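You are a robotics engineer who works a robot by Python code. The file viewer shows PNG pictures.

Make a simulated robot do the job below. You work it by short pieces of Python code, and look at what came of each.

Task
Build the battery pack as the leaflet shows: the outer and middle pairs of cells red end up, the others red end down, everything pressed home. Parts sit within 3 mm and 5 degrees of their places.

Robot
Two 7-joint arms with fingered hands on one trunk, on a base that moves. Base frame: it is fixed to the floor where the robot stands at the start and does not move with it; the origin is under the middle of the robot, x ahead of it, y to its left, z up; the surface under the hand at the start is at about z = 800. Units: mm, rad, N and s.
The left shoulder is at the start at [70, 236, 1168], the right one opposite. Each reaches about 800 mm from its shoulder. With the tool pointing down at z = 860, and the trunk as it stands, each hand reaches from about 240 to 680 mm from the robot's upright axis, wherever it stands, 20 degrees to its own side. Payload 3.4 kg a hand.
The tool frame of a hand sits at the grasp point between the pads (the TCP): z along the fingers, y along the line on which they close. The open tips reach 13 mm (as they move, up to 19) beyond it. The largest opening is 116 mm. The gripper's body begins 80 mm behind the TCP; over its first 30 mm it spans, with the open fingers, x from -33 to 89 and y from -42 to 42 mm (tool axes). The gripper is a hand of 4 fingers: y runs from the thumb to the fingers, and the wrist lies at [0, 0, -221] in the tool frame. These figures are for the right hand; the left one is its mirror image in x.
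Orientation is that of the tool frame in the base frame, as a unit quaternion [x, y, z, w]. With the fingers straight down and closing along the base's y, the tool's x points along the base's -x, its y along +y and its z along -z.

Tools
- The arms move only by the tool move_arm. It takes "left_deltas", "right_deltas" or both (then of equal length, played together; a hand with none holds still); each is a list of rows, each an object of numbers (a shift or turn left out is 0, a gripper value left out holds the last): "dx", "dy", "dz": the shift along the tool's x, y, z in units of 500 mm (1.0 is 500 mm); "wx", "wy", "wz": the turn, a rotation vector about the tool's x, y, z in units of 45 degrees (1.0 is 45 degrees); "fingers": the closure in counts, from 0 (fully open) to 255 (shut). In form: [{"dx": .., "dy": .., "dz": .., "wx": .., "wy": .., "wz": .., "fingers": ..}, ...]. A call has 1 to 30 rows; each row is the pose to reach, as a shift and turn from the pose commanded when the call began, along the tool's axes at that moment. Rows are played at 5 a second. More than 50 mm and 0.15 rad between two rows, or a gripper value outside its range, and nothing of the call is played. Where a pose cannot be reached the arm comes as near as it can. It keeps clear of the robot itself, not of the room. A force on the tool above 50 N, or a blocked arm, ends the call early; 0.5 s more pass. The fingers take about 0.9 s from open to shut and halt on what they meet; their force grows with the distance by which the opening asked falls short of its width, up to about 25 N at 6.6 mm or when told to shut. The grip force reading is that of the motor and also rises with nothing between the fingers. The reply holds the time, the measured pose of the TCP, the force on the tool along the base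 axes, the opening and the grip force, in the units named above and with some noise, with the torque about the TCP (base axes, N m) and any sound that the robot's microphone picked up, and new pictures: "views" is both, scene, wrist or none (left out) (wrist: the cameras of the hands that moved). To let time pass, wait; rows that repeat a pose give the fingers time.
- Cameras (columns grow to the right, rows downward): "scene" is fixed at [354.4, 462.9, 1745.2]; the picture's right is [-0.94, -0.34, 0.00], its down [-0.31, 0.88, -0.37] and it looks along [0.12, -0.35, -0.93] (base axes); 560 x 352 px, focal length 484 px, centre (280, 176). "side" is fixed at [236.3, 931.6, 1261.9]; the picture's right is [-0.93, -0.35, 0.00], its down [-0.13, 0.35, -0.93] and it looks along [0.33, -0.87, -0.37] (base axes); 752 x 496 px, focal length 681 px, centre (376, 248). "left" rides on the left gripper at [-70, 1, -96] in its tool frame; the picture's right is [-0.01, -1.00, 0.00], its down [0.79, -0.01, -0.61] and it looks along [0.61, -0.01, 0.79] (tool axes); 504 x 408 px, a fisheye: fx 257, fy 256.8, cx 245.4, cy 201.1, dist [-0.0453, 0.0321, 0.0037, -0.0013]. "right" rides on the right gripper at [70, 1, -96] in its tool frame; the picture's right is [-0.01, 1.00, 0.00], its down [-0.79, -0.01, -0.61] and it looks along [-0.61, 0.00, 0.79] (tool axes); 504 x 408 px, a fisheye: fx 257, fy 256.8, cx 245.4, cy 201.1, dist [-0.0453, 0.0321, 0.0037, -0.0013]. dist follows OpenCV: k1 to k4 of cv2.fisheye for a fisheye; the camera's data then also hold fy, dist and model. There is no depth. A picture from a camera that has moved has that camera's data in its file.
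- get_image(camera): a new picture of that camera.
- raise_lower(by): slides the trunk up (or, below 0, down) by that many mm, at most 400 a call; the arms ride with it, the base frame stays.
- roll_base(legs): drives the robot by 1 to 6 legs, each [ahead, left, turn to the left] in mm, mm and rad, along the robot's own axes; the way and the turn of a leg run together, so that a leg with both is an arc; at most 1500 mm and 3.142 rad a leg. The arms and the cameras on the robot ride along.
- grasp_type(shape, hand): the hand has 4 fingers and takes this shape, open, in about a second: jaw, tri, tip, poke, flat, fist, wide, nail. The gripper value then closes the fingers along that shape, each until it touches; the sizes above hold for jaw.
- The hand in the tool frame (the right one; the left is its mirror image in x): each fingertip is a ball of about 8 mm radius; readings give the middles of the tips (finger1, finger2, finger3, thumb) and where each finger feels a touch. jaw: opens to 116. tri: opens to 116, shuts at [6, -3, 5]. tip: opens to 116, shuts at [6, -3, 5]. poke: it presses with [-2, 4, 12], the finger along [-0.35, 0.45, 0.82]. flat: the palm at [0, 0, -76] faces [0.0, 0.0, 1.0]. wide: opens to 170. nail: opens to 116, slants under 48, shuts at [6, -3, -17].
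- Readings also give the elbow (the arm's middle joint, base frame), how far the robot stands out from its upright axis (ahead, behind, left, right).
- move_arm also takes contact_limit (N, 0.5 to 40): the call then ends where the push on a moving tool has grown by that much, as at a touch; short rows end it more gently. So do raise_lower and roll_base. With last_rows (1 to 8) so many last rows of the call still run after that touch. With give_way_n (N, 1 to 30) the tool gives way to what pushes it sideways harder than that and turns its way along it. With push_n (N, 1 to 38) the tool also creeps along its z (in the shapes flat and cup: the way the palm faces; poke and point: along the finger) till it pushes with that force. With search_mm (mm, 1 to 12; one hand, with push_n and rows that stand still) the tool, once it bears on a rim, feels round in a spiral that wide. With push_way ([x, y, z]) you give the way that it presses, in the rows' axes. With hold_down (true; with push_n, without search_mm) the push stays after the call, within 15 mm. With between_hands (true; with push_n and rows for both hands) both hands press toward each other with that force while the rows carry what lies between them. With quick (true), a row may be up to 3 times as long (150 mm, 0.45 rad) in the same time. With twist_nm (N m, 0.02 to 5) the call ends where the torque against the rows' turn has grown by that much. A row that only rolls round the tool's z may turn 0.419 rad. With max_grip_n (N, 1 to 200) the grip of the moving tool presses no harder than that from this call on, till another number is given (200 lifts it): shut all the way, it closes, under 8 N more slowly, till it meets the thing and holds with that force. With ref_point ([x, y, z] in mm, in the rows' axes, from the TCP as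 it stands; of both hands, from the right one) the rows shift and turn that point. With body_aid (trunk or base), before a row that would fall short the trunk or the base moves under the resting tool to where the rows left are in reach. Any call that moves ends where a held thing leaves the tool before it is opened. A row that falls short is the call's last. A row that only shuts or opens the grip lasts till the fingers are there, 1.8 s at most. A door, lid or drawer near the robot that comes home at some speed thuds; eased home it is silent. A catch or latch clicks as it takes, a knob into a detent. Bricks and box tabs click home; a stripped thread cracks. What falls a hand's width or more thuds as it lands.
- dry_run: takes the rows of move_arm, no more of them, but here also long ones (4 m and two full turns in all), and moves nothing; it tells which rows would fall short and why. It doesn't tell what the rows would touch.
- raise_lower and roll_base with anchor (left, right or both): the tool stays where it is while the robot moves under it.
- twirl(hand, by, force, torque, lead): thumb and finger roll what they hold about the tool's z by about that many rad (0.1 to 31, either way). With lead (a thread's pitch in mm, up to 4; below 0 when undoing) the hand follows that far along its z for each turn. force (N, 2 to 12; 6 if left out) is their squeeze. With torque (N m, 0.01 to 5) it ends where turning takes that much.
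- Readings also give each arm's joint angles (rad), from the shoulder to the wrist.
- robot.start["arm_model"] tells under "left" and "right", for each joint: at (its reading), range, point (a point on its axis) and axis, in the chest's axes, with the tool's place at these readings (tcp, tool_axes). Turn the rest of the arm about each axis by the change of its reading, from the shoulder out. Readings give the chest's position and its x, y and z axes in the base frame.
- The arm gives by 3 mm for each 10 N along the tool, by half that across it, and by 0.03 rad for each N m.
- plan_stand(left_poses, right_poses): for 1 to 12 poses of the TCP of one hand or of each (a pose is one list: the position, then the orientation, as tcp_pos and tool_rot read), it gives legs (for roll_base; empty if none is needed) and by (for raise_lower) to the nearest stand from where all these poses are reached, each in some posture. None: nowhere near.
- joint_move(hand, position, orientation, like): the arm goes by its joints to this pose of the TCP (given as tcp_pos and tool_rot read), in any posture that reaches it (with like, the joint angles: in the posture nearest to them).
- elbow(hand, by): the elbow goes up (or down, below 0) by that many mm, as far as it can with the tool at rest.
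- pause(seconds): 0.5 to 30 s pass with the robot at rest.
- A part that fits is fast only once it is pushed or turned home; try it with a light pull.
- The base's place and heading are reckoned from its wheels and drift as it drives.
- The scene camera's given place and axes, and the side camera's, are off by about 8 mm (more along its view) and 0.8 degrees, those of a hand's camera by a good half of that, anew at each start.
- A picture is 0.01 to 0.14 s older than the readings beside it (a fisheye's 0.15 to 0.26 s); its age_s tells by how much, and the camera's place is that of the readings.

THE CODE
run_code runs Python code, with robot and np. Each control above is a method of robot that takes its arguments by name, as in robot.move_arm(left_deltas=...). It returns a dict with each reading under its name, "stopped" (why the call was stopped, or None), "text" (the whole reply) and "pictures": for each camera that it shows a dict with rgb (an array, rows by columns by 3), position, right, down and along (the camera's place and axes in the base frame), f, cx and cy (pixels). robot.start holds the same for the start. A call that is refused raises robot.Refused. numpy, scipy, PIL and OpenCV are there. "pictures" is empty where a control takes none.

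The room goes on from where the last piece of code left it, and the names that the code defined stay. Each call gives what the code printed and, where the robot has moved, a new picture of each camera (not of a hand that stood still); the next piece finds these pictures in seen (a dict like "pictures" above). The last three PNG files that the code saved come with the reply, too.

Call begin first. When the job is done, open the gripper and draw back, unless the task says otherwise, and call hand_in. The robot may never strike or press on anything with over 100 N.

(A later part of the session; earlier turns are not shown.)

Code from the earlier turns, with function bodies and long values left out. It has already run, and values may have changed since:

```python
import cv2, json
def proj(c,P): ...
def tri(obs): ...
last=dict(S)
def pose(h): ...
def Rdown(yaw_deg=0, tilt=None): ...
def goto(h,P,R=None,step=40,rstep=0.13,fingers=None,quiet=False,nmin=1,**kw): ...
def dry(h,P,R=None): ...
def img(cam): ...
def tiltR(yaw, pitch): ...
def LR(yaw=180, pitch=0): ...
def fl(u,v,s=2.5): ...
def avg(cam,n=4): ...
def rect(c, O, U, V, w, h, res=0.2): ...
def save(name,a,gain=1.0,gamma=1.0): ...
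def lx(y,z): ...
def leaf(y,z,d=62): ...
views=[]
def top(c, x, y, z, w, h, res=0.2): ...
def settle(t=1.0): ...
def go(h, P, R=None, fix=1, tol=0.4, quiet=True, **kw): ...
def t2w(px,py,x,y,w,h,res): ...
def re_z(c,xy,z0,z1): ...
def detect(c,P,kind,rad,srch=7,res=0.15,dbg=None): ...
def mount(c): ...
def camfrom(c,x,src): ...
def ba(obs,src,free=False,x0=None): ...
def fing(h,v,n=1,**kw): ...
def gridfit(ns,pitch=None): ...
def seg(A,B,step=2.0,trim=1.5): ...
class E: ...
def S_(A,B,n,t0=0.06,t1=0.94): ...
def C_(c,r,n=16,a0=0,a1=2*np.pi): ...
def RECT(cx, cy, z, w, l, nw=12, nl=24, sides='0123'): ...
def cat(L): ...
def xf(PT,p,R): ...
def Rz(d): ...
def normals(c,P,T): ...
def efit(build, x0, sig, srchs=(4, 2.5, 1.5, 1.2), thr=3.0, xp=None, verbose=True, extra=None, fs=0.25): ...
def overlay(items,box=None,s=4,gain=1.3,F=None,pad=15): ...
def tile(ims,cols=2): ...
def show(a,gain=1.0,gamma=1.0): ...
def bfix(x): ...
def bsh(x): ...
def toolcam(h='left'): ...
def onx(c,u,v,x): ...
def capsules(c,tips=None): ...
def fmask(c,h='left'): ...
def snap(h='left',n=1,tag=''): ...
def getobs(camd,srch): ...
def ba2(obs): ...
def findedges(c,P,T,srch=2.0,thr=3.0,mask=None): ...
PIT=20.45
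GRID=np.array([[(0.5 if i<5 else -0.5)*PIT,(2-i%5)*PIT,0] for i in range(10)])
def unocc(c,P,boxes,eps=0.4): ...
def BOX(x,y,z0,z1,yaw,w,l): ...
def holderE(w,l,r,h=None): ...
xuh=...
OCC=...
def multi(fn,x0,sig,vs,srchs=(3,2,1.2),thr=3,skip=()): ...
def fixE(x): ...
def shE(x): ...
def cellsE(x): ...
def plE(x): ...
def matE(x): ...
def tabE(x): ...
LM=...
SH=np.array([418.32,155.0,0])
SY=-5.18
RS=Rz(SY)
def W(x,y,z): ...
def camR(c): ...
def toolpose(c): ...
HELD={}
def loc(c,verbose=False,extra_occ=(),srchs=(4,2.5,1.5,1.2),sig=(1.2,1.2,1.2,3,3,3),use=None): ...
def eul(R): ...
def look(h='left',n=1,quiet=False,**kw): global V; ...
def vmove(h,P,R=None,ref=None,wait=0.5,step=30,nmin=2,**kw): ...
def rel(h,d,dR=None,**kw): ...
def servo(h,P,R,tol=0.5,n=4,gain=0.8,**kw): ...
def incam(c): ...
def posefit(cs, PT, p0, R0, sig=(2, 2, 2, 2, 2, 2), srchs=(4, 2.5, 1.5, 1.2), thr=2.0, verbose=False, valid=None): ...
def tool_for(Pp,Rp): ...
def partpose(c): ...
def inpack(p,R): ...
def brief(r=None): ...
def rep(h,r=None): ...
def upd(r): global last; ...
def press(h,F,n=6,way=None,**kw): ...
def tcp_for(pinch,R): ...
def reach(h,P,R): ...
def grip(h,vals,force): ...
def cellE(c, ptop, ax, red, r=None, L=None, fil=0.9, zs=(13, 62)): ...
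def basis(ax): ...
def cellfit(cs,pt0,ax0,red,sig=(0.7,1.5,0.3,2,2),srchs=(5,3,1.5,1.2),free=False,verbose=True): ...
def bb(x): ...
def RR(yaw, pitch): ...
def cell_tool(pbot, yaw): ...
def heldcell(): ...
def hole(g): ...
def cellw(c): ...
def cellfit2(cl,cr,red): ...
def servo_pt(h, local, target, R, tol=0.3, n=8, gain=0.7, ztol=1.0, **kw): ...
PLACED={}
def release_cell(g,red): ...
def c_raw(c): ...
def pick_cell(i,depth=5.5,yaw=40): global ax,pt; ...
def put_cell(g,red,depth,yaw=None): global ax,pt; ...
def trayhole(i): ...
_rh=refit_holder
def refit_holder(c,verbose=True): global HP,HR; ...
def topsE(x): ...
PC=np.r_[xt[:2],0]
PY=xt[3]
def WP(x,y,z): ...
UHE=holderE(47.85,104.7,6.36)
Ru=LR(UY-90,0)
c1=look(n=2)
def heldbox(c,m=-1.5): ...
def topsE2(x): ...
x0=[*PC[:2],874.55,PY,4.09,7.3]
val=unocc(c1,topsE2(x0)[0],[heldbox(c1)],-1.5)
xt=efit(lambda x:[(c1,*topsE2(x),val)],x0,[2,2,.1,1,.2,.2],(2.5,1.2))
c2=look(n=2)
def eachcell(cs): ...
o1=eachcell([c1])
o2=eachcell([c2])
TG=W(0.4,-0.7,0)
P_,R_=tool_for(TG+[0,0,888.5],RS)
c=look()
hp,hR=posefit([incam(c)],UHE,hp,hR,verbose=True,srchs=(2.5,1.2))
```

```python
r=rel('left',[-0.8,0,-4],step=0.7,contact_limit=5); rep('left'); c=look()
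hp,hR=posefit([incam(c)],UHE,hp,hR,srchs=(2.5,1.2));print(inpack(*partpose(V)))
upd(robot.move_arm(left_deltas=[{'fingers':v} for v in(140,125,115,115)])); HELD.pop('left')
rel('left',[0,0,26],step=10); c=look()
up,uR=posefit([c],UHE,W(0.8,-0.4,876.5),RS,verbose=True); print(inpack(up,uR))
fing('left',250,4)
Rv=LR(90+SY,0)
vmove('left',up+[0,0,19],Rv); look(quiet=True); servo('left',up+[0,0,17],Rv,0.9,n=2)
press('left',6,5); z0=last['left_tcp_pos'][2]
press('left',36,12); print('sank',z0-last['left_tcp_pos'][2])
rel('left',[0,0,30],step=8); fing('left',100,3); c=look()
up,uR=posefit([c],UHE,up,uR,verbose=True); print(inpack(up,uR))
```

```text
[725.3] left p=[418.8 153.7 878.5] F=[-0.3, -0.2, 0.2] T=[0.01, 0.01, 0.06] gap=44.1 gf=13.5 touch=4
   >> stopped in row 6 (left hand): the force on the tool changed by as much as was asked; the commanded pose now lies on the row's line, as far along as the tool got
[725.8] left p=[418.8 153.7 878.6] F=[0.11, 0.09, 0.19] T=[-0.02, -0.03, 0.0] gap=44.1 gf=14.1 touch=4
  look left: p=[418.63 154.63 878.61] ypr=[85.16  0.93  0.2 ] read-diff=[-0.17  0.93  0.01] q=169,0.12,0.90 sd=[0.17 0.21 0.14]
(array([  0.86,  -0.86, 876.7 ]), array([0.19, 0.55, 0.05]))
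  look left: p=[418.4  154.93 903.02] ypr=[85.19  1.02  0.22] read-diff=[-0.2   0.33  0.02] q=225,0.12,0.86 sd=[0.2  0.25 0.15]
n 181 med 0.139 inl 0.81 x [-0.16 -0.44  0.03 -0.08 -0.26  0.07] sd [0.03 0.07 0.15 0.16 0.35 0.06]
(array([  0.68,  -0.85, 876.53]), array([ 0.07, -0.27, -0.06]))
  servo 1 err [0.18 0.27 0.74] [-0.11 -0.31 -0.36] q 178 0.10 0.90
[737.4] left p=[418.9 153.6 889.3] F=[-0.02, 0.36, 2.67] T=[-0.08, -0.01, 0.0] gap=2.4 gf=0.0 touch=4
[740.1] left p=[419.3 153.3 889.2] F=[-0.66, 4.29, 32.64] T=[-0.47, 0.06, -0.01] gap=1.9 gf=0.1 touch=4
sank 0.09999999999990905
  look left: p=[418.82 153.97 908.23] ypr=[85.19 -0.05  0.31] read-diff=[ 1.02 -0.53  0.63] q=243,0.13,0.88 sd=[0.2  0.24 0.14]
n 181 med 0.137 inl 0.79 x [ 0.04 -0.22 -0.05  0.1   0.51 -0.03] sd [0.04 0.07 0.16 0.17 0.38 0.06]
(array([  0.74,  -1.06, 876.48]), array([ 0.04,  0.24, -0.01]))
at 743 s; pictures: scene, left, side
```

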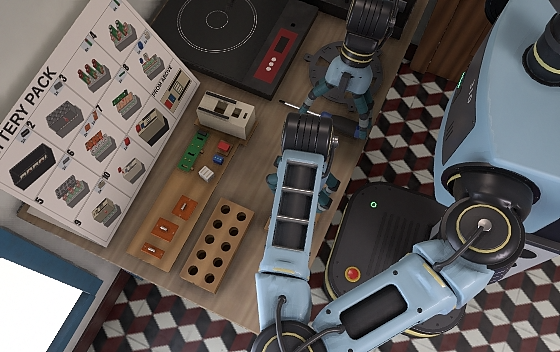

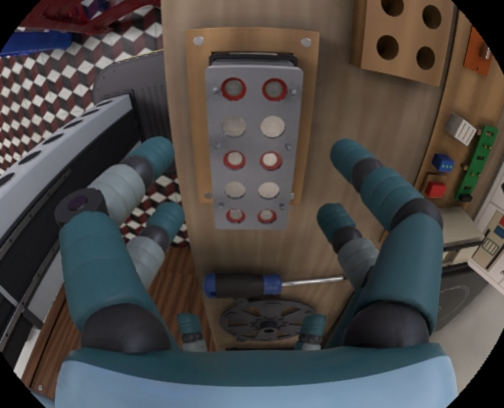

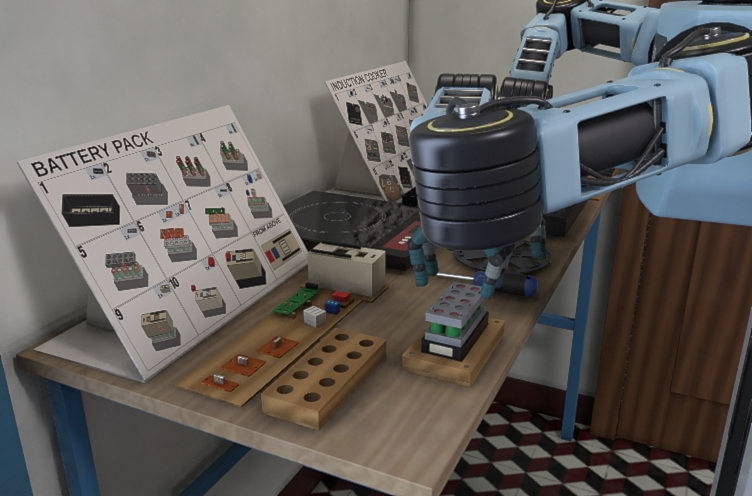

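```python
UP=np.r_[up[:2],876.5];UR=Rz(uR.as_euler('ZYX',degrees=True)[0]); c_up=c
OCC['uh']=BOX(*UP[:2],865.5,876.5,SY,47.85,104.7)
sv_=[]
fing('left',0,2)
goto('left',[520,230,920],LR(85,0),quiet=True)
for P_,yaw,pit in [([645,270,875],85,0),([610,300,880],40,15),([660,300,875],175,0),([655,200,870],130,10),([650,130,880],175,0),([650,130,885],85,0),([600,140,890],20,20)]:
    R=LR(yaw,pit); ok=reach('left',P_,R)
    if ok!='ok': print(ok); continue
    goto('left',P_,R,quiet=True,step=30); settle(0.7); sv_.append(look(n=2))
show(tile([c['rgb'] for c in sv_],3))
```

```text
look left: p=[646.96 267.6  874.27] ypr=[85.2   0.37 -0.46] read-diff=[ 1.06 -0.2   1.47] q=211,0.12,0.91 sd=[0.17 0.27 0.19]
  look left: p=[611.4  299.89 881.44] ypr=[40.04 14.93 -0.46] read-diff=[ 1.   -0.71  0.14] q=319,0.15,0.83 sd=[0.26 0.21 0.16]
  look left: p=[659.45 298.86 873.61] ypr=[174.79  -0.24   0.23] read-diff=[ 1.35 -0.04  0.61] q=103,0.12,0.92 sd=[0.39 0.28 0.24]
  look left: p=[656.33 200.98 872.82] ypr=[130.05  10.23   0.1 ] read-diff=[1.03 0.28 0.72] q=56,0.06,1.00 sd=[0.38 0.39 0.29]
  look left: p=[650.03 129.44 880.54] ypr=[174.74   0.17  -0.35] read-diff=[-1.47  0.04  0.74] q=80,0.07,1.00 sd=[0.39 0.48 0.42]
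  look left: p=[649.2  130.59 885.8 ] ypr=[85.   -0.19 -0.07] read-diff=[ 0.4  -0.21  0.6 ] q=127,0.12,0.89 sd=[0.26 0.35 0.41]
  look left: p=[600.63 138.08 890.04] ypr=[20.   20.08 -0.23] read-diff=[-0.17 -1.62  0.14] q=240,0.12,0.87 sd=[0.25 0.28 0.23]
at 768 s; pictures: scene, left, side, p028.png
```

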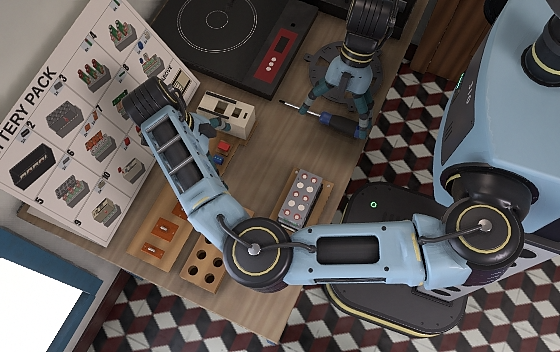

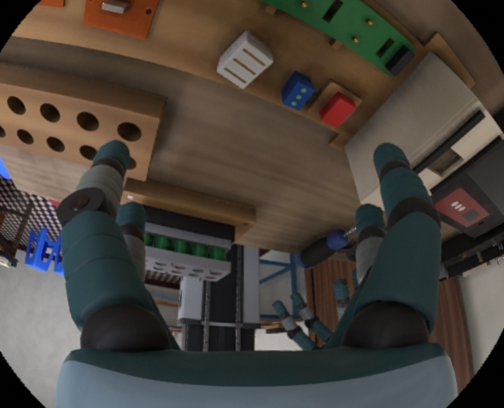

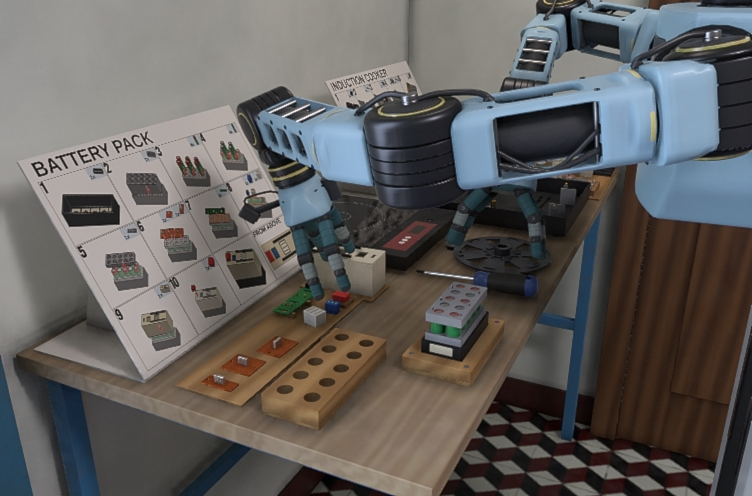

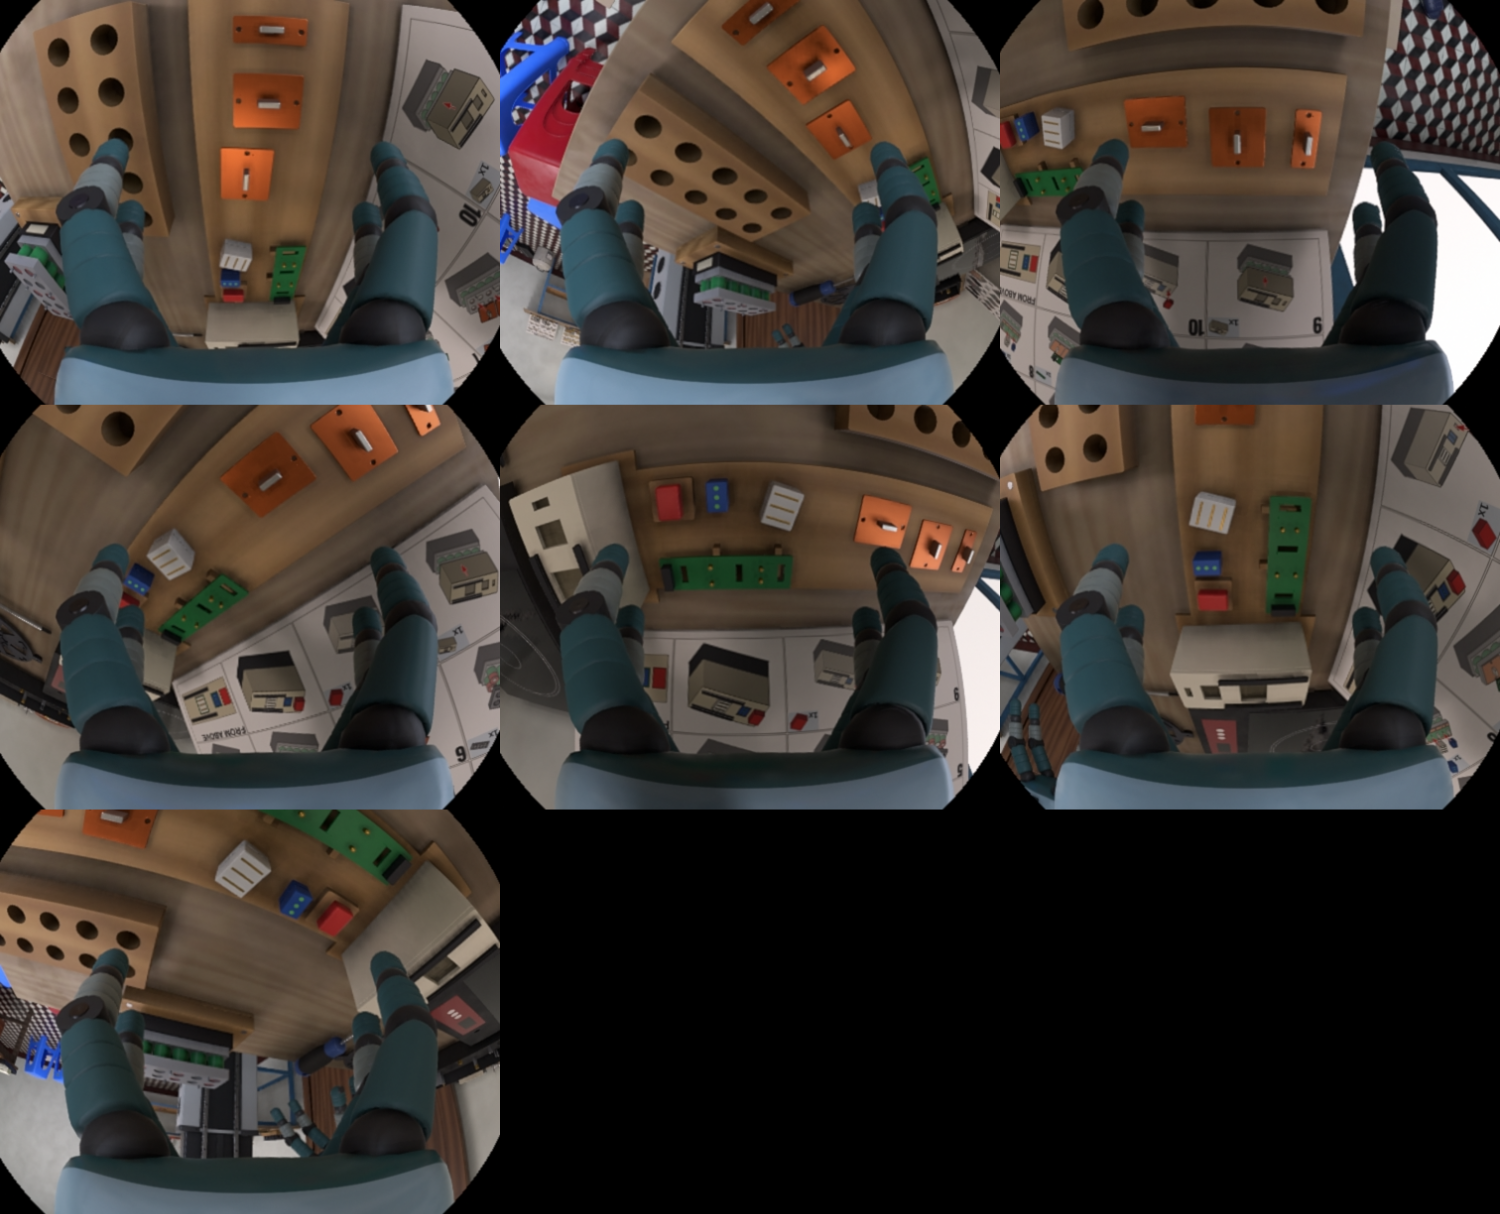

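```python
def crop(c,P,w,h,s=6,gain=1.5):
    u=proj(c,np.asarray(P,float)); b=(int(u[0]-w/2),int(u[1]-h/2),int(u[0]+w/2),int(u[1]+h/2))
    im=np.asarray(c['rgb'],np.float32); im=np.pad(im,((200,200),(200,200),(0,0)))[b[1]+200:b[3]+200,b[0]+200:b[2]+200]
    return np.clip(cv2.resize(im,None,fx=s,fy=s,interpolation=cv2.INTER_CUBIC)*gain,0,255)[::-1,::-1]
show(top(sv_[0],650,290,804,170,90,0.125),1.4)
show(tile([crop(sv_[1],[655,300,808],110,100),crop(sv_[3],[640,255,808],110,100),crop(sv_[6],[615,120,812],130,110,5),crop(sv_[3],[670,120,808],110,100)]))
show(top(sv_[4],650,115,808,150,110,0.11),1.4)
```

```text
at 768 s; pictures: p029.png, p030.png, p031.png
```

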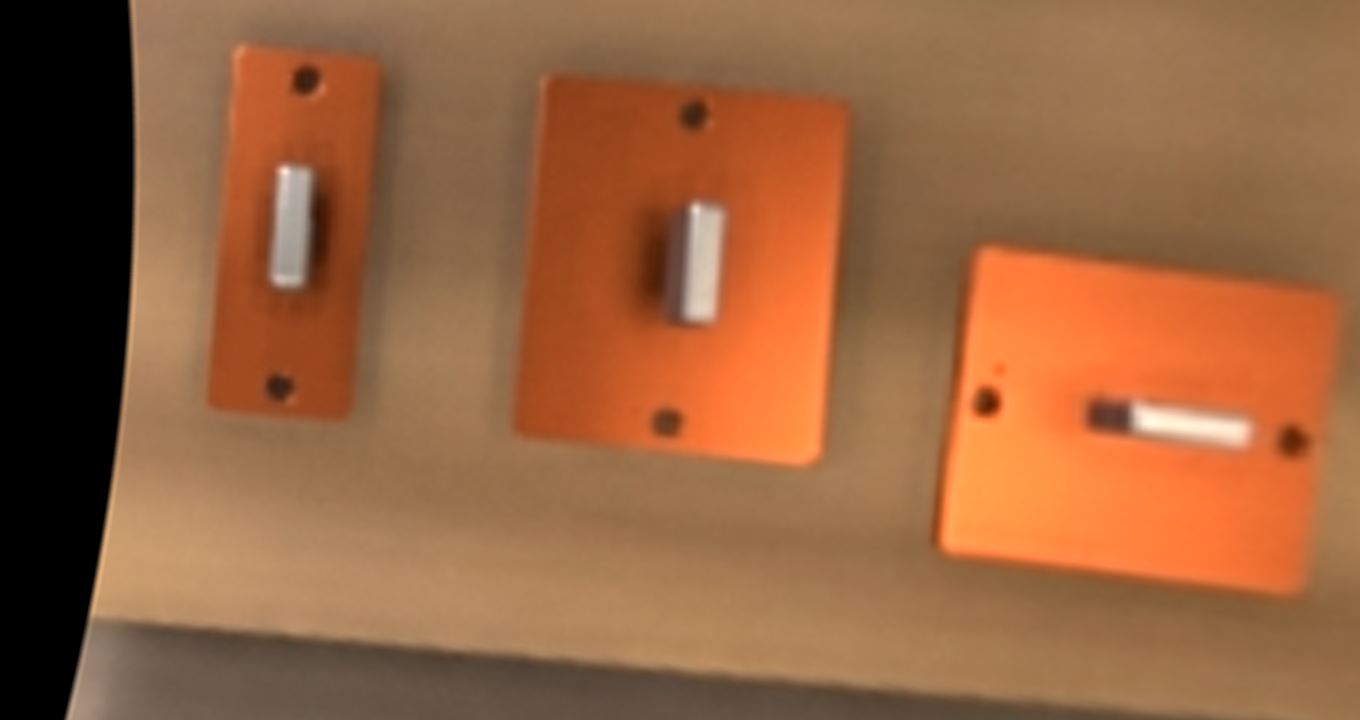

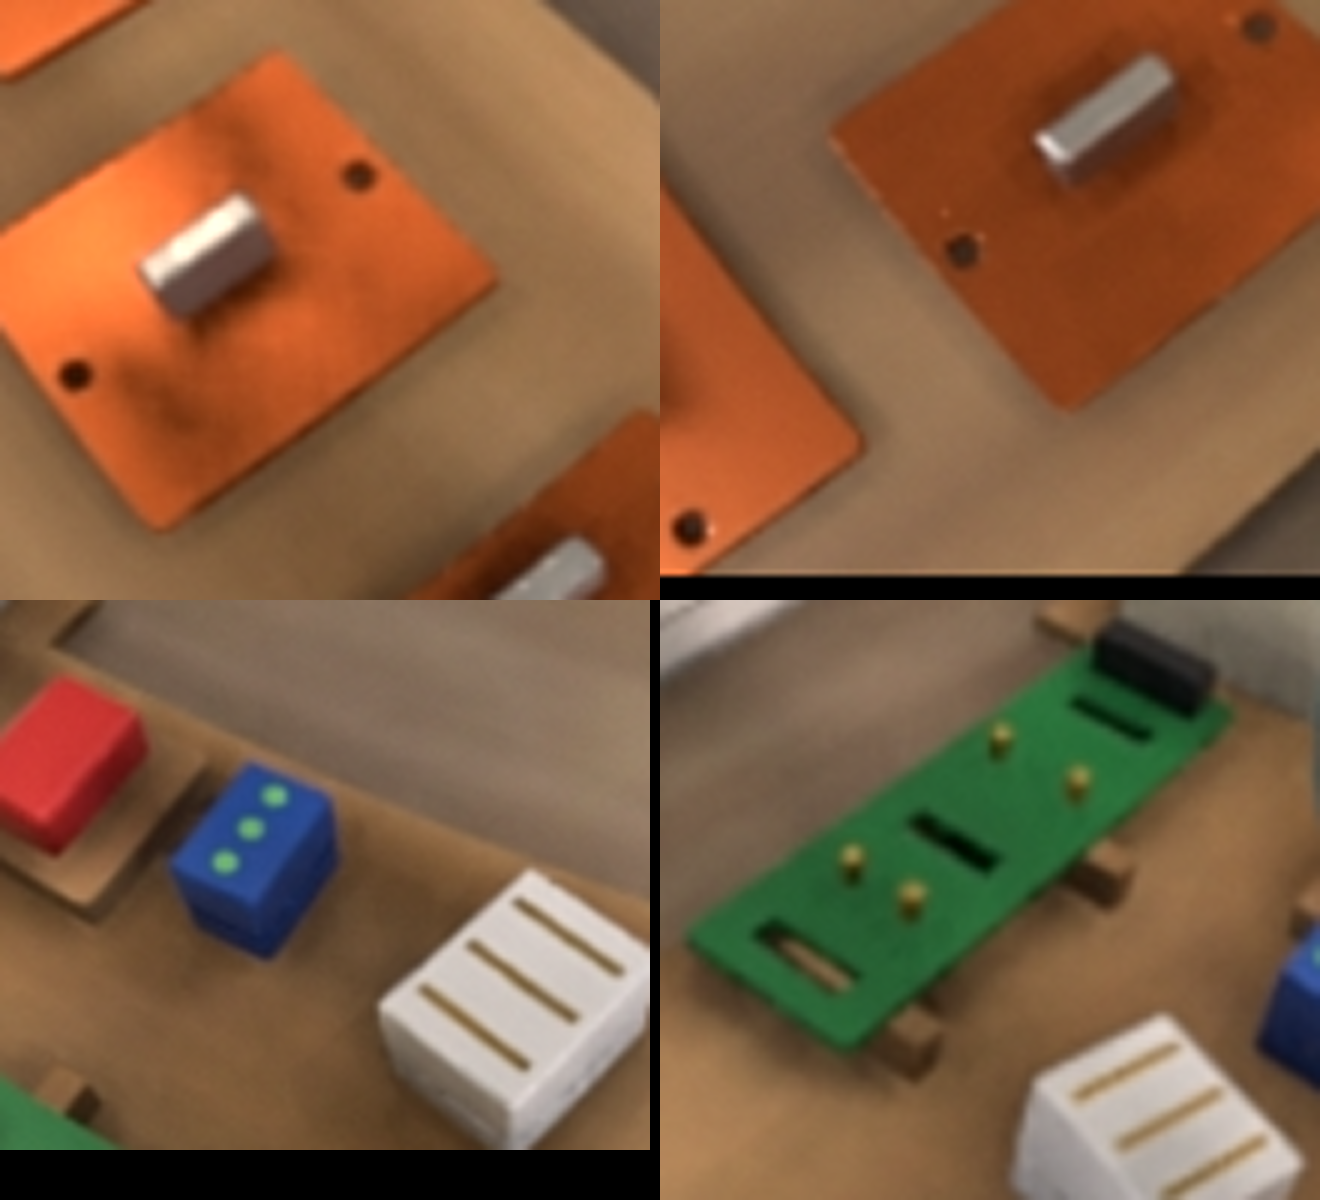

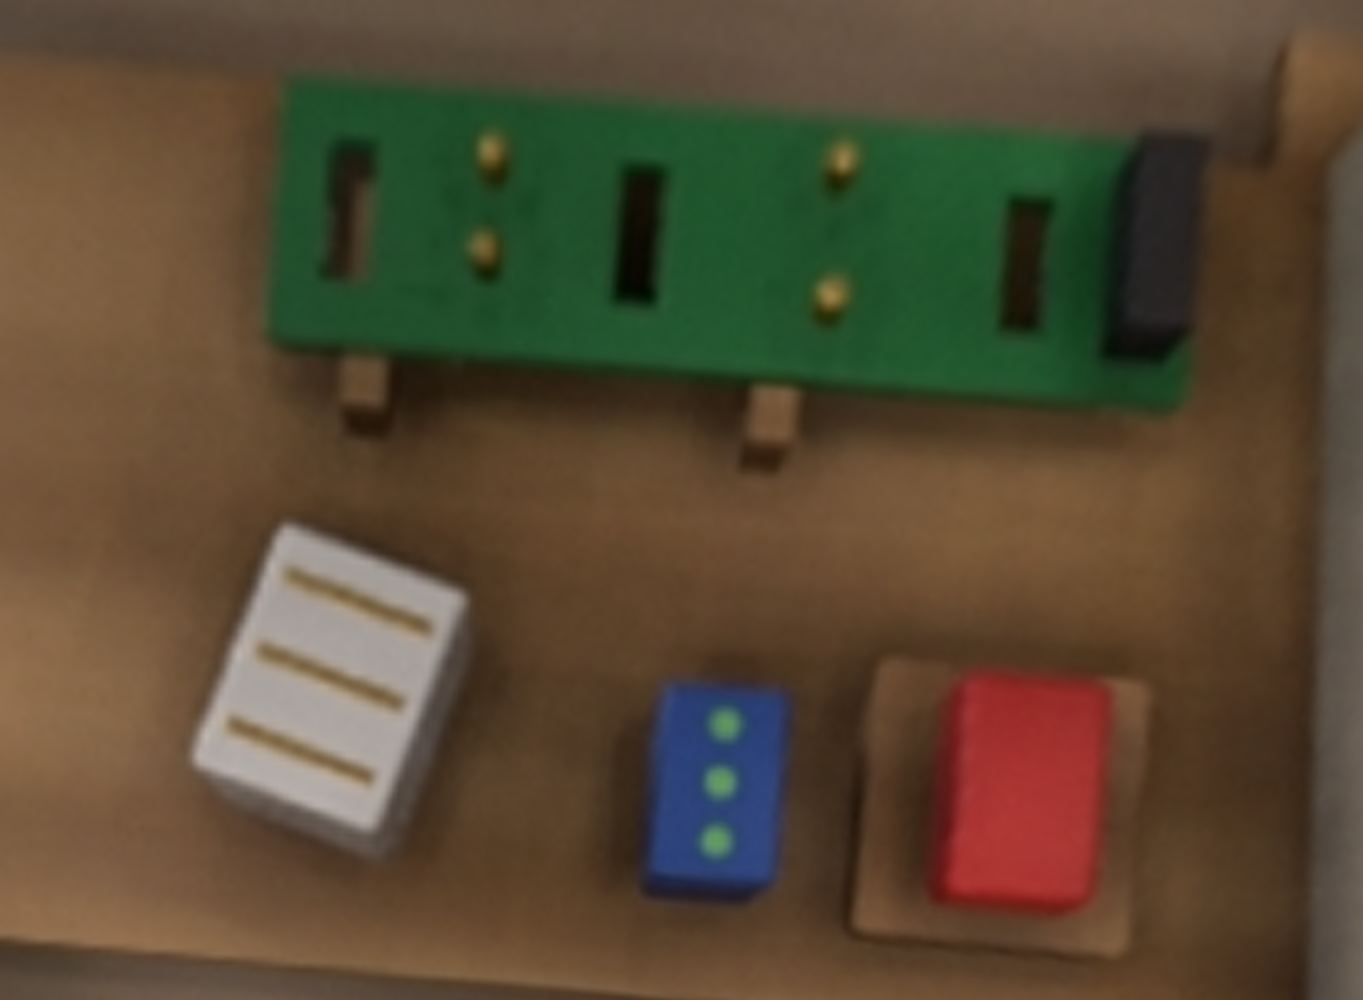

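```python
def barE(l,w=45.5,hx=19.2,hr=1.85,th=10,tw=14,tl=4,tab=True):
    L=[RECT(0,0,0,w,l,14,12 if l>25 else 6)]+[C_((s*hx,0,0),hr,8) for s in(-1,1)]
    if tab: L.append(RECT(0,0,th,tw,tl,6,2))
    return cat(L)
def pcbE(w=28.8,l=97,sw=14.8,sl=5,cy=0):
    return cat([RECT(0,cy,0,w,l,8,26)]+[RECT(0,y*PIT,0,sw,sl,5,2) for y in(2,0.5,-1.5)])
def whiteE(w,l): return RECT(0,0,0,w,l,8,10)
def blueE(w,l,sp=6,r=1.6): return cat([RECT(0,0,0,w,l,8,6)]+[C_((k*sp,0,0),r,6) for k in(-1,0,1)])
c4=sv_[4]
def fromtop(px,py,z): return re_z(c4,t2w(px,py,650,115,150,110,0.11),808,z)
def zsearch(fn,c0,px,py,zs,cs):
    # height at which a patch looks alike in all views
    out=[]
    for z in zs:
        P=fn(px,py,z); A=[top(c,*P,22,22,0.25) for c in cs]; A=[(a-a.mean())/a.std() for a in A]
        out.append(np.mean([(A[0]*a).mean() for a in A[1:]]))
    return zs[int(np.argmax(out))],max(out)
zs=np.arange(802,830,0.5)
Z={}
for nm,px,py in[('pcb',641,234),('white',331,678),('blue',720,782),('red',1030,785)]:
    Z[nm]=zsearch(fromtop,c4,px,py,zs,[sv_[4],sv_[5],sv_[6]] if nm!='pcb' else [sv_[4],sv_[5],sv_[3]]); print(nm,Z[nm],fromtop(px,py,Z[nm][0]))
f0=lambda px,py,z:re_z(sv_[0],t2w(px,py,650,290,170,90,0.125),804,z)
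print(zsearch(f0,None,667,423,zs,sv_[:3]))
def m3(L,sig0,x0,cs,srchs,thr=2.5):
    n=len(x0); 
    PT0=L(np.array(x0,float))
    P2=np.vstack([v[0] for k,v in LM.items() if k[:3] in('tra','mat','fix','tab')]);T2=np.vstack([v[1] for k,v in LM.items() if k[:3] in('tra','mat','fix','tab')])
    oks=[unocc(c,P2,[b for k,b in OCC.items() if k not in('tray','fix')],0.8)&((P2-c['position'])@c['along']>20)&(np.linalg.norm(P2-c['position'],axis=1)<260) for c in cs]
    def b(x):
        PT=L(x[:n]); out=[]
        for j,c in enumerate(cs):
            d=camfrom(c,x[n+6*j:n+6*j+6],'cam')
            near=np.linalg.norm(PT0[0]-c['position'],axis=1)<230
            out.append((d,np.vstack([PT[0][near],P2[oks[j]]]),np.vstack([PT[1][near],T2[oks[j]]])))
        return out
    x=efit(b,np.r_[x0,np.zeros(6*len(cs))],np.r_[sig0,[.6,.6,.6,2,2,2]*len(cs)],srchs,thr,verbose=False)
    print(efit.q); return x[:n],[camfrom(c,x[n+6*j:n+6*j+6],'cam') for j,c in enumerate(cs)]
```

```text
pcb (np.float64(814.5), np.float32(0.964725)) [675.47 120.01 814.5 ]
white (np.float64(822.5), np.float32(0.80493367)) [626.21 151.8  822.5 ]
blue (np.float64(818.5), np.float32(0.7948834)) [616.65 112.19 818.5 ]
red (np.float64(819.0), np.float32(0.97736526)) [616.23  80.4  819.  ]
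(np.float64(807.5), np.float32(0.9099356))
at 768 s; pictures: none, as the robot has not moved
```

```python
def partsE(x):
    L=[]
    for k in range(3): L.append(xf(barE(x[12] if k==0 else x[13],x[14],x[15],x[16],x[17],x[18],x[19]),np.r_[x[3*k:3*k+2],x[9]],Rz(x[3*k+2])))
    L.append(xf(pcbE(x[24],x[25],x[26],x[27]),x[20:23],Rz(x[23])))
    L.append(xf(whiteE(x[32],x[33]),x[28:31],Rz(x[31])))
    L.append(xf(blueE(x[38],x[39],x[40],x[41]),x[34:37],Rz(x[37])))
    L.append(xf(whiteE(x[46],x[47]),x[42:45],Rz(x[45])))
    L.append(S_([x[48],110,803.7],[x[49],355,803.7],30,0,1))
    return cat(L)
b0=f0(294,233,805);b1=f0(680,269,805);b2=f0(1139,421,805)
x0=[*b0[:2],-5,*b1[:2],-5,*b2[:2],82.7,805,0,0,18,38.3,45.2,19.1,1.85,10,14,4]
pc=fromtop(736,243,814.5)
x0+=[*pc,-4.4,28.8,97,14.8,5]+[626.2,151.8,822.5,-22,25.6,19.6]+[616.65,112.2,818.5,-4,20,12.6,6,1.6]+[616.2,80.4,819,-4.5,23.6,15.6]
fe=re_z(c4,t2w(100,62,650,115,150,110,0.11),808,803.7); x0+=[fe[0]-(fe[1]-110)*0.091,fe[0]+(355-fe[1])*0.091]
sig=[2]*len(x0)
XP,sc_=m3(partsE,sig,x0,sv_,(3,2,1.2))
print('bars',XP[:10],XP[12:20]);print('pcb',XP[20:28]);print('white',XP[28:34]);print('blue',XP[34:42]);print('red',XP[42:48],XP[48:])
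L,F=efit.last
show(overlay([L[4]],F=[F[4]],s=4.5,box=(130,50,460,200)));show(overlay([L[1]],F=[F[1]],s=5,box=(200,0,400,180)))
```

```text
(2848, 0.13551133840452845, 0.8728932584269663)
bars [665.49 338.32  -4.9  661.23 290.58  -5.12 642.33 234.04  82.44 806.63] [17.81 37.59 44.79 18.97  1.78  9.41 13.25  3.45]
pcb [674.98 109.94 814.65  -4.43  28.09  98.2   15.16   5.02]
white [626.16 152.12 822.95 -21.22  25.63  19.93]
blue [616.3  112.35 819.88  -4.32  19.37  12.27   6.     1.28]
red [615.63  80.57 819.92  -5.43  22.24  14.89] [694.57 717.01]
at 768 s; pictures: p032.png, p033.png
```

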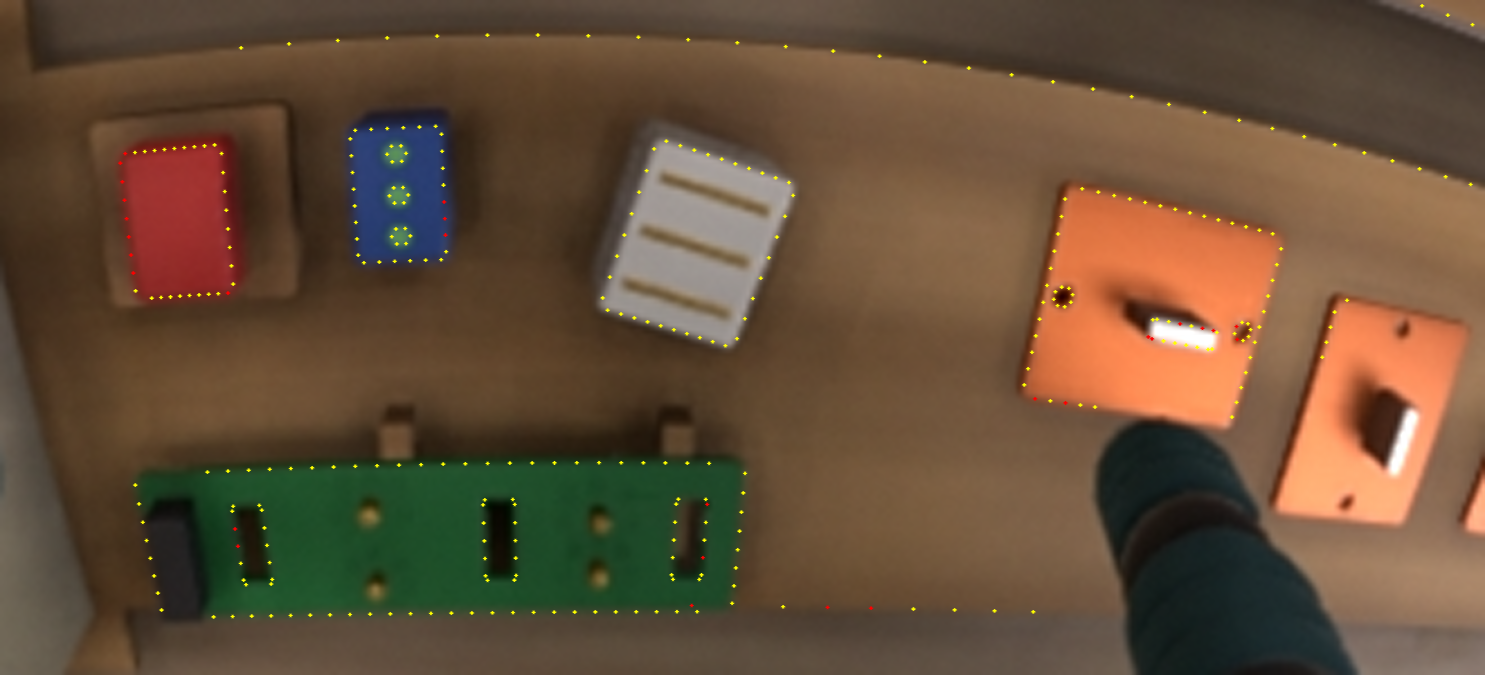

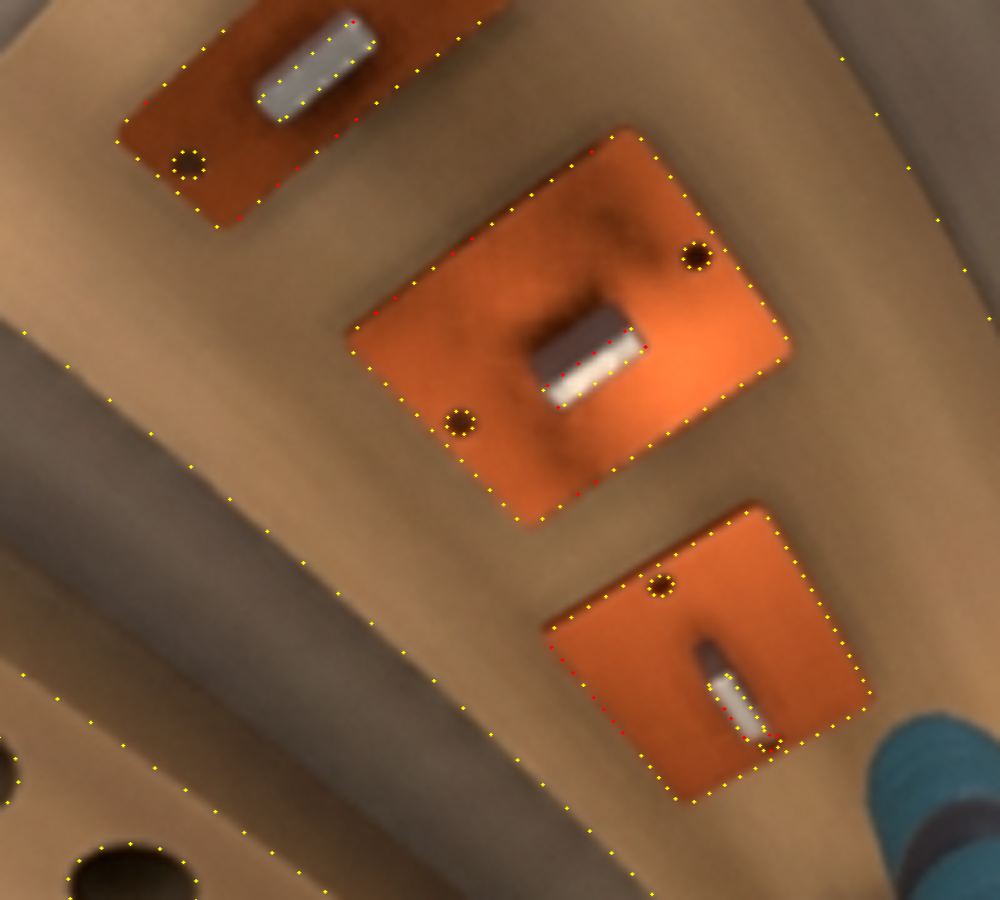

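```python
BARS={0:(XP[0:2],XP[2],17.8),1:(XP[3:5],XP[5],37.6),2:(XP[6:8],XP[8],37.6)}
def BE(k,tab=True): return barE(BARS[k][2],44.8,18.98,1.8,9.5,13.3,3.5,tab)
for k,(p,yw,l) in BARS.items(): LM['bar%d'%k]=xf(BE(k,False),np.r_[p,806.6],Rz(yw))
PCBE=pcbE(28.1,98.2,15.15,5.0)
LM['pcb']=xf(PCBE,XP[20:23],Rz(XP[23])); LM['white']=xf(whiteE(25.6,19.9),XP[28:31],Rz(XP[31])); LM['blue']=xf(blueE(19.4,12.3,6,1.3),XP[34:37],Rz(XP[37]))
LM['matfar']=S_([XP[48],165,803.7],[XP[49],355,803.7],30,0,1); LM['matfar']=S_([XP[48]+5.04,165,803.7],[XP[49],355,803.7],30,0,1)
LM['uh']=xf(UHE,UP,UR)
# pegs, from the views of the holder on the table
pv=[v for v in views if v['hand']=='left' and 654<v.get('clock',0)<656][-1]
LMs=dict(LM); LM['uh']=xf(UHE,xuh[:3],Rz(xuh[3])); cpv=loc(pv,use=['uh','fix','tab','tray']); LM=LMs
show(tile([crop(cpv,xuh[:3],130,190,6,1.8)]))
print(reach('left',[646,290,820],LR(-5,3)),reach('left',[400,150,890],LR(-5,3)),reach('left',[400,150,920],LR(-5,3)))
PB=np.array([-19,-0.3,4.0])
def tcpb(p,R): return np.asarray(p,float)-R.apply(PB)
k=1; Rb=LR(BARS[k][1],3); bp=np.r_[BARS[k][0],806.6]
goto('left',tcpb(bp+[0,0,60],Rb),Rb,fingers=226); settle(.5); look()
vmove('left',tcpb(bp+[0,0,24],Rb),Rb,step=10); look()
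servo_pt('left',PB,bp+[0,0,21],Rb,tol=0.6,n=4)
show(overlay(V['fit'][0],F=V['fit'][1],s=4,box=(100,0,420,260)))
```

```text
ok ok ok
[769.8] left p=[644.8 292.3 869.7] F=[-0.9, -0.1, 0.1] T=[-0.01, 0.02, 0.0] gap=16.6 gf=2.1 touch=0
  look left: p=[643.79 291.55 869.81] ypr=[-5.09  2.68  0.18] read-diff=[-1.21 -0.85 -0.09] q=438,0.17,0.83 sd=[0.17 0.15 0.09]
  look left: p=[641.05 293.29 836.22] ypr=[-5.06  2.66  0.2 ] read-diff=[-0.25 -1.51  1.22] q=378,0.17,0.87 sd=[0.12 0.1  0.07]
  servo 1 err [-0.03 -0.21 -0.31] [-0.16  0.35 -0.04] q 351 0.18 0.86
at 773 s; pictures: scene, left, side, p034.png, p035.png
```

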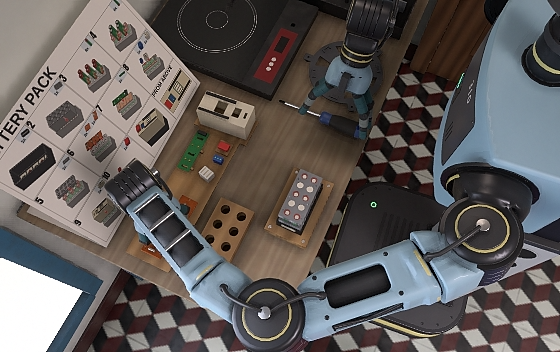

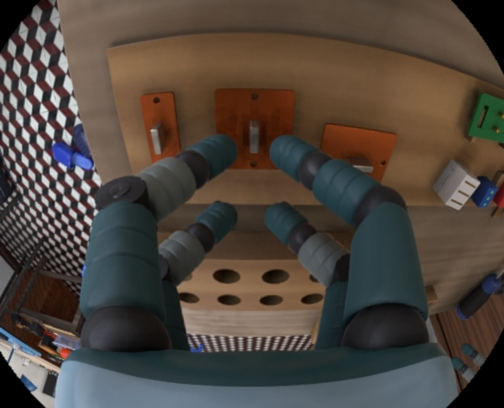

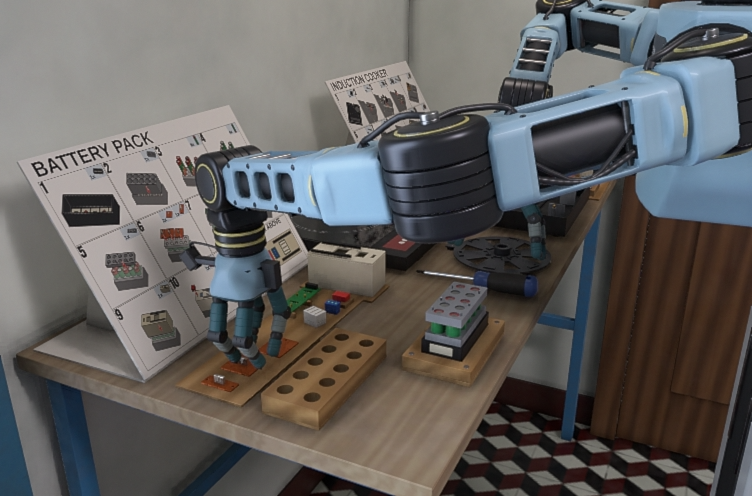

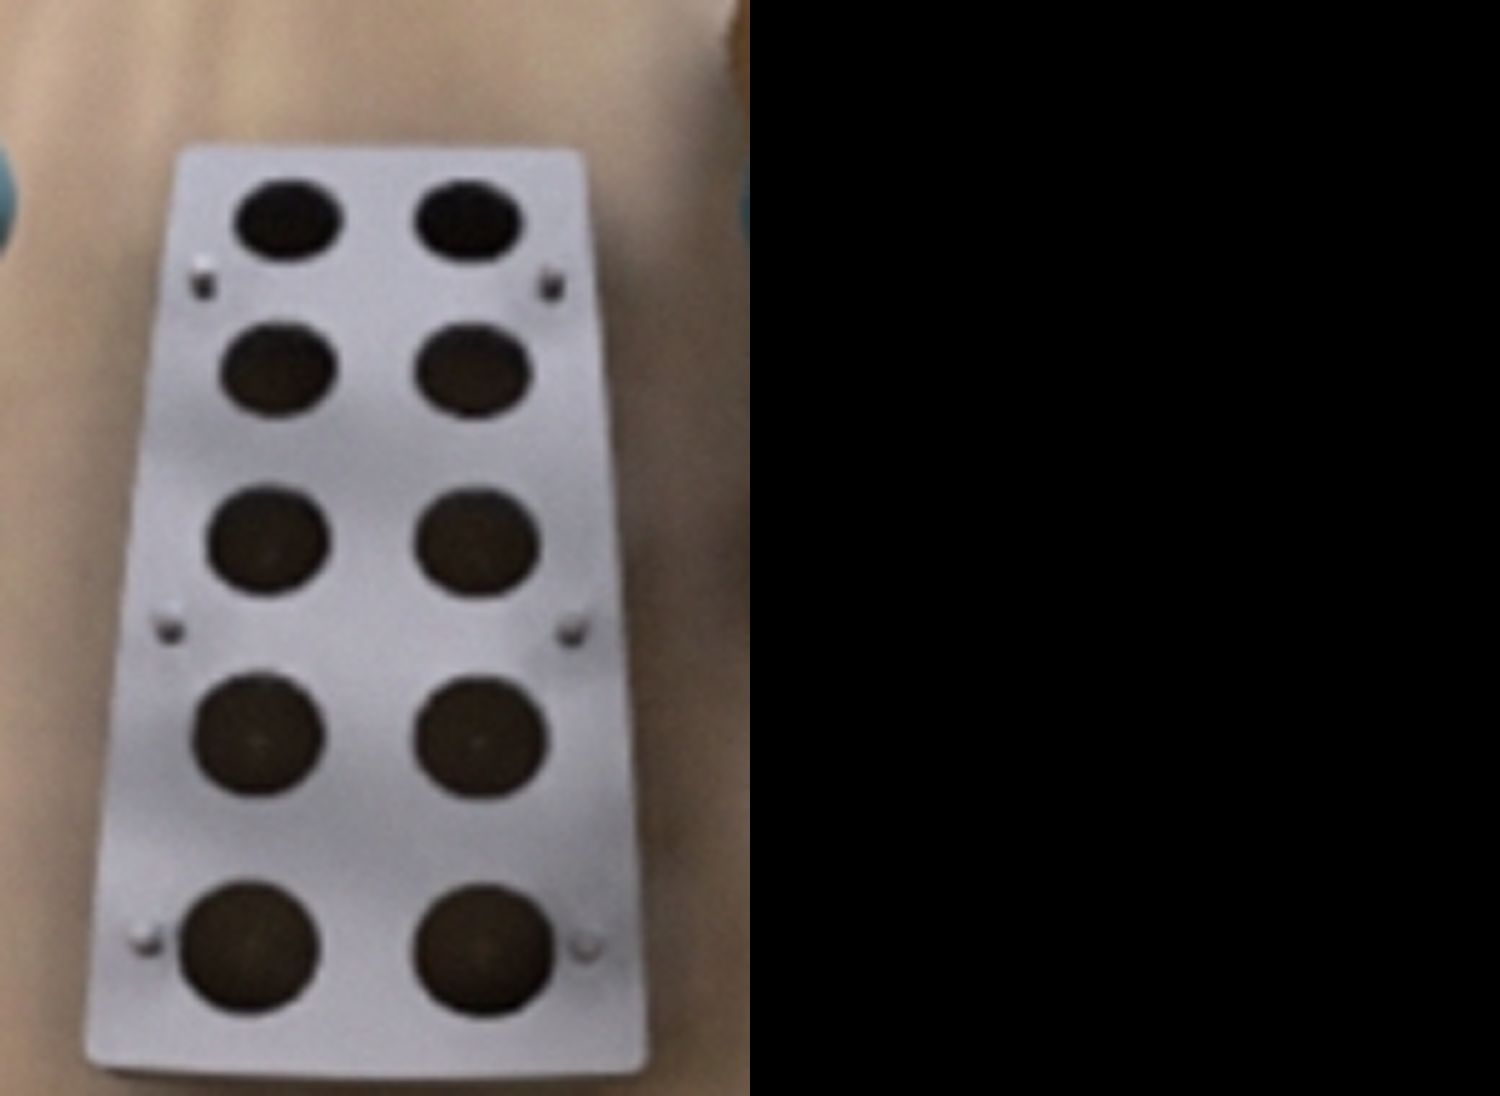

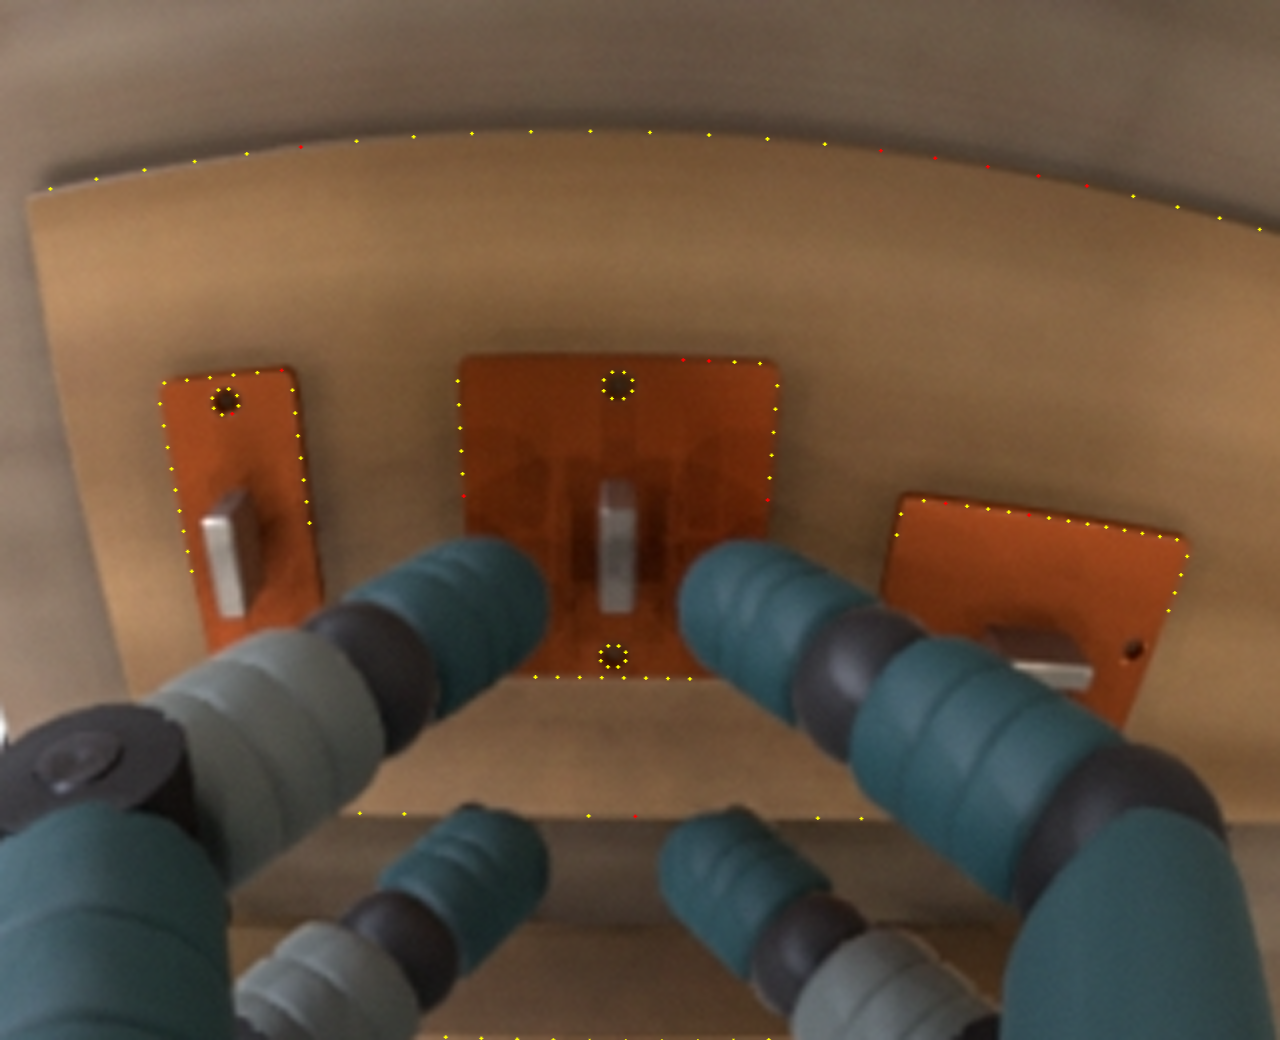

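```python
vmove('left',tcpb(bp+[0,0,12.5],Rb),Rb,step=3,contact_limit=3); look(quiet=True)
servo_pt('left',PB,bp+[0,0,12],Rb,tol=0.5,n=4,contact_limit=3)
press('left',3,5); c=look(); print('ball centre above plate',(c['p']+c['Rt'].apply(PB))-bp)
LM.pop('bar%d'%k)
r=upd(robot.move_arm(left_deltas=[{'fingers':v} for v in(232,238,244,250,255,255,255,255)],max_grip_n=10,push_n=2)); rep('left'); print(r['left_fingertips'],r.get('left_touch'))
c=look(); cg=c
hp=c['Rt'].inv().apply(bp-c['p']); hR=c['Rt'].inv()*Rz(BARS[k][1])
hp,hR=posefit([incam(c)],BE(k,False),hp,hR,verbose=True)
rel('left',[0,0,12],step=4); rep('left'); c=look()
hp,hR=posefit([incam(c)],BE(k,False),hp,hR,verbose=True); print(hp,partpose(c)[0],partpose(c)[1].as_euler('ZYX',degrees=True))
show(tile([overlay([(cg,bp[None])],s=5,box=(180,50,330,230)),overlay(efit.last[0],F=efit.last[1],s=5,box=(180,50,330,230))]))
```

```text
servo 1 err [-0.16 -0.45 -0.12] [ 0.01 -0.21 -0.06] q 332 0.16 0.81
[777.9] left p=[642.2 293.8 820.5] F=[-0.44, -0.02, 1.97] T=[0.0, -0.03, 0.02] gap=14.3 gf=0.1 touch=4
  look left: p=[642.06 292.54 821.75] ypr=[-5.06  3.05 -0.  ] read-diff=[-0.14 -1.26  1.25] q=316,0.17,0.85 sd=[0.12 0.1  0.07]
ball centre above plate [-0.51  0.   10.15]
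[780.5] left p=[642.2 293.1 819.8] F=[-0.37, 0.22, 1.93] T=[-0.01, -0.02, 0.02] gap=7.6 gf=10.0 touch=4
[[-18.0, 7.4, 2.1], [18.6, 6.0, 3.3], [19.7, -5.4, 2.2], [-18.6, -7.5, 2.7]] [[-18.6, 1.4, 1.7], None, None, [-18.5, -3.5, 2.9]]
  look left: p=[642.33 292.57 820.08] ypr=[-5.02  3.1  -0.02] read-diff=[ 0.13 -0.53  0.28] q=265,0.16,0.85 sd=[0.13 0.11 0.07]
n 41 med 0.152 inl 0.83 x [-0.52 -0.2  -0.37 -0.72  1.48  0.14] sd [0.15 0.09 0.39 1.3  0.5  0.29]
[782.0] left p=[642.2 292.8 831. ] F=[-0.03, -0.12, -0.42] T=[0.01, 0.02, 0.02] gap=7.3 gf=10.1 touch=4
  look left: p=[642.8  292.54 830.8 ] ypr=[-5.06  3.16 -0.03] read-diff=[ 0.6  -0.26 -0.2 ] q=298,0.16,0.83 sd=[0.14 0.12 0.08]
n 39 med 0.167 inl 0.85 x [-0.24 -0.27  0.51  0.12 -0.36  0.24] sd [0.13 0.1  0.34 1.32 0.45 0.37]
[-20.47  -0.79  12.57] [662.4  290.01 817.12] [-5.56  1.19  0.57]
at 782 s; pictures: scene, left, side, p036.png
```

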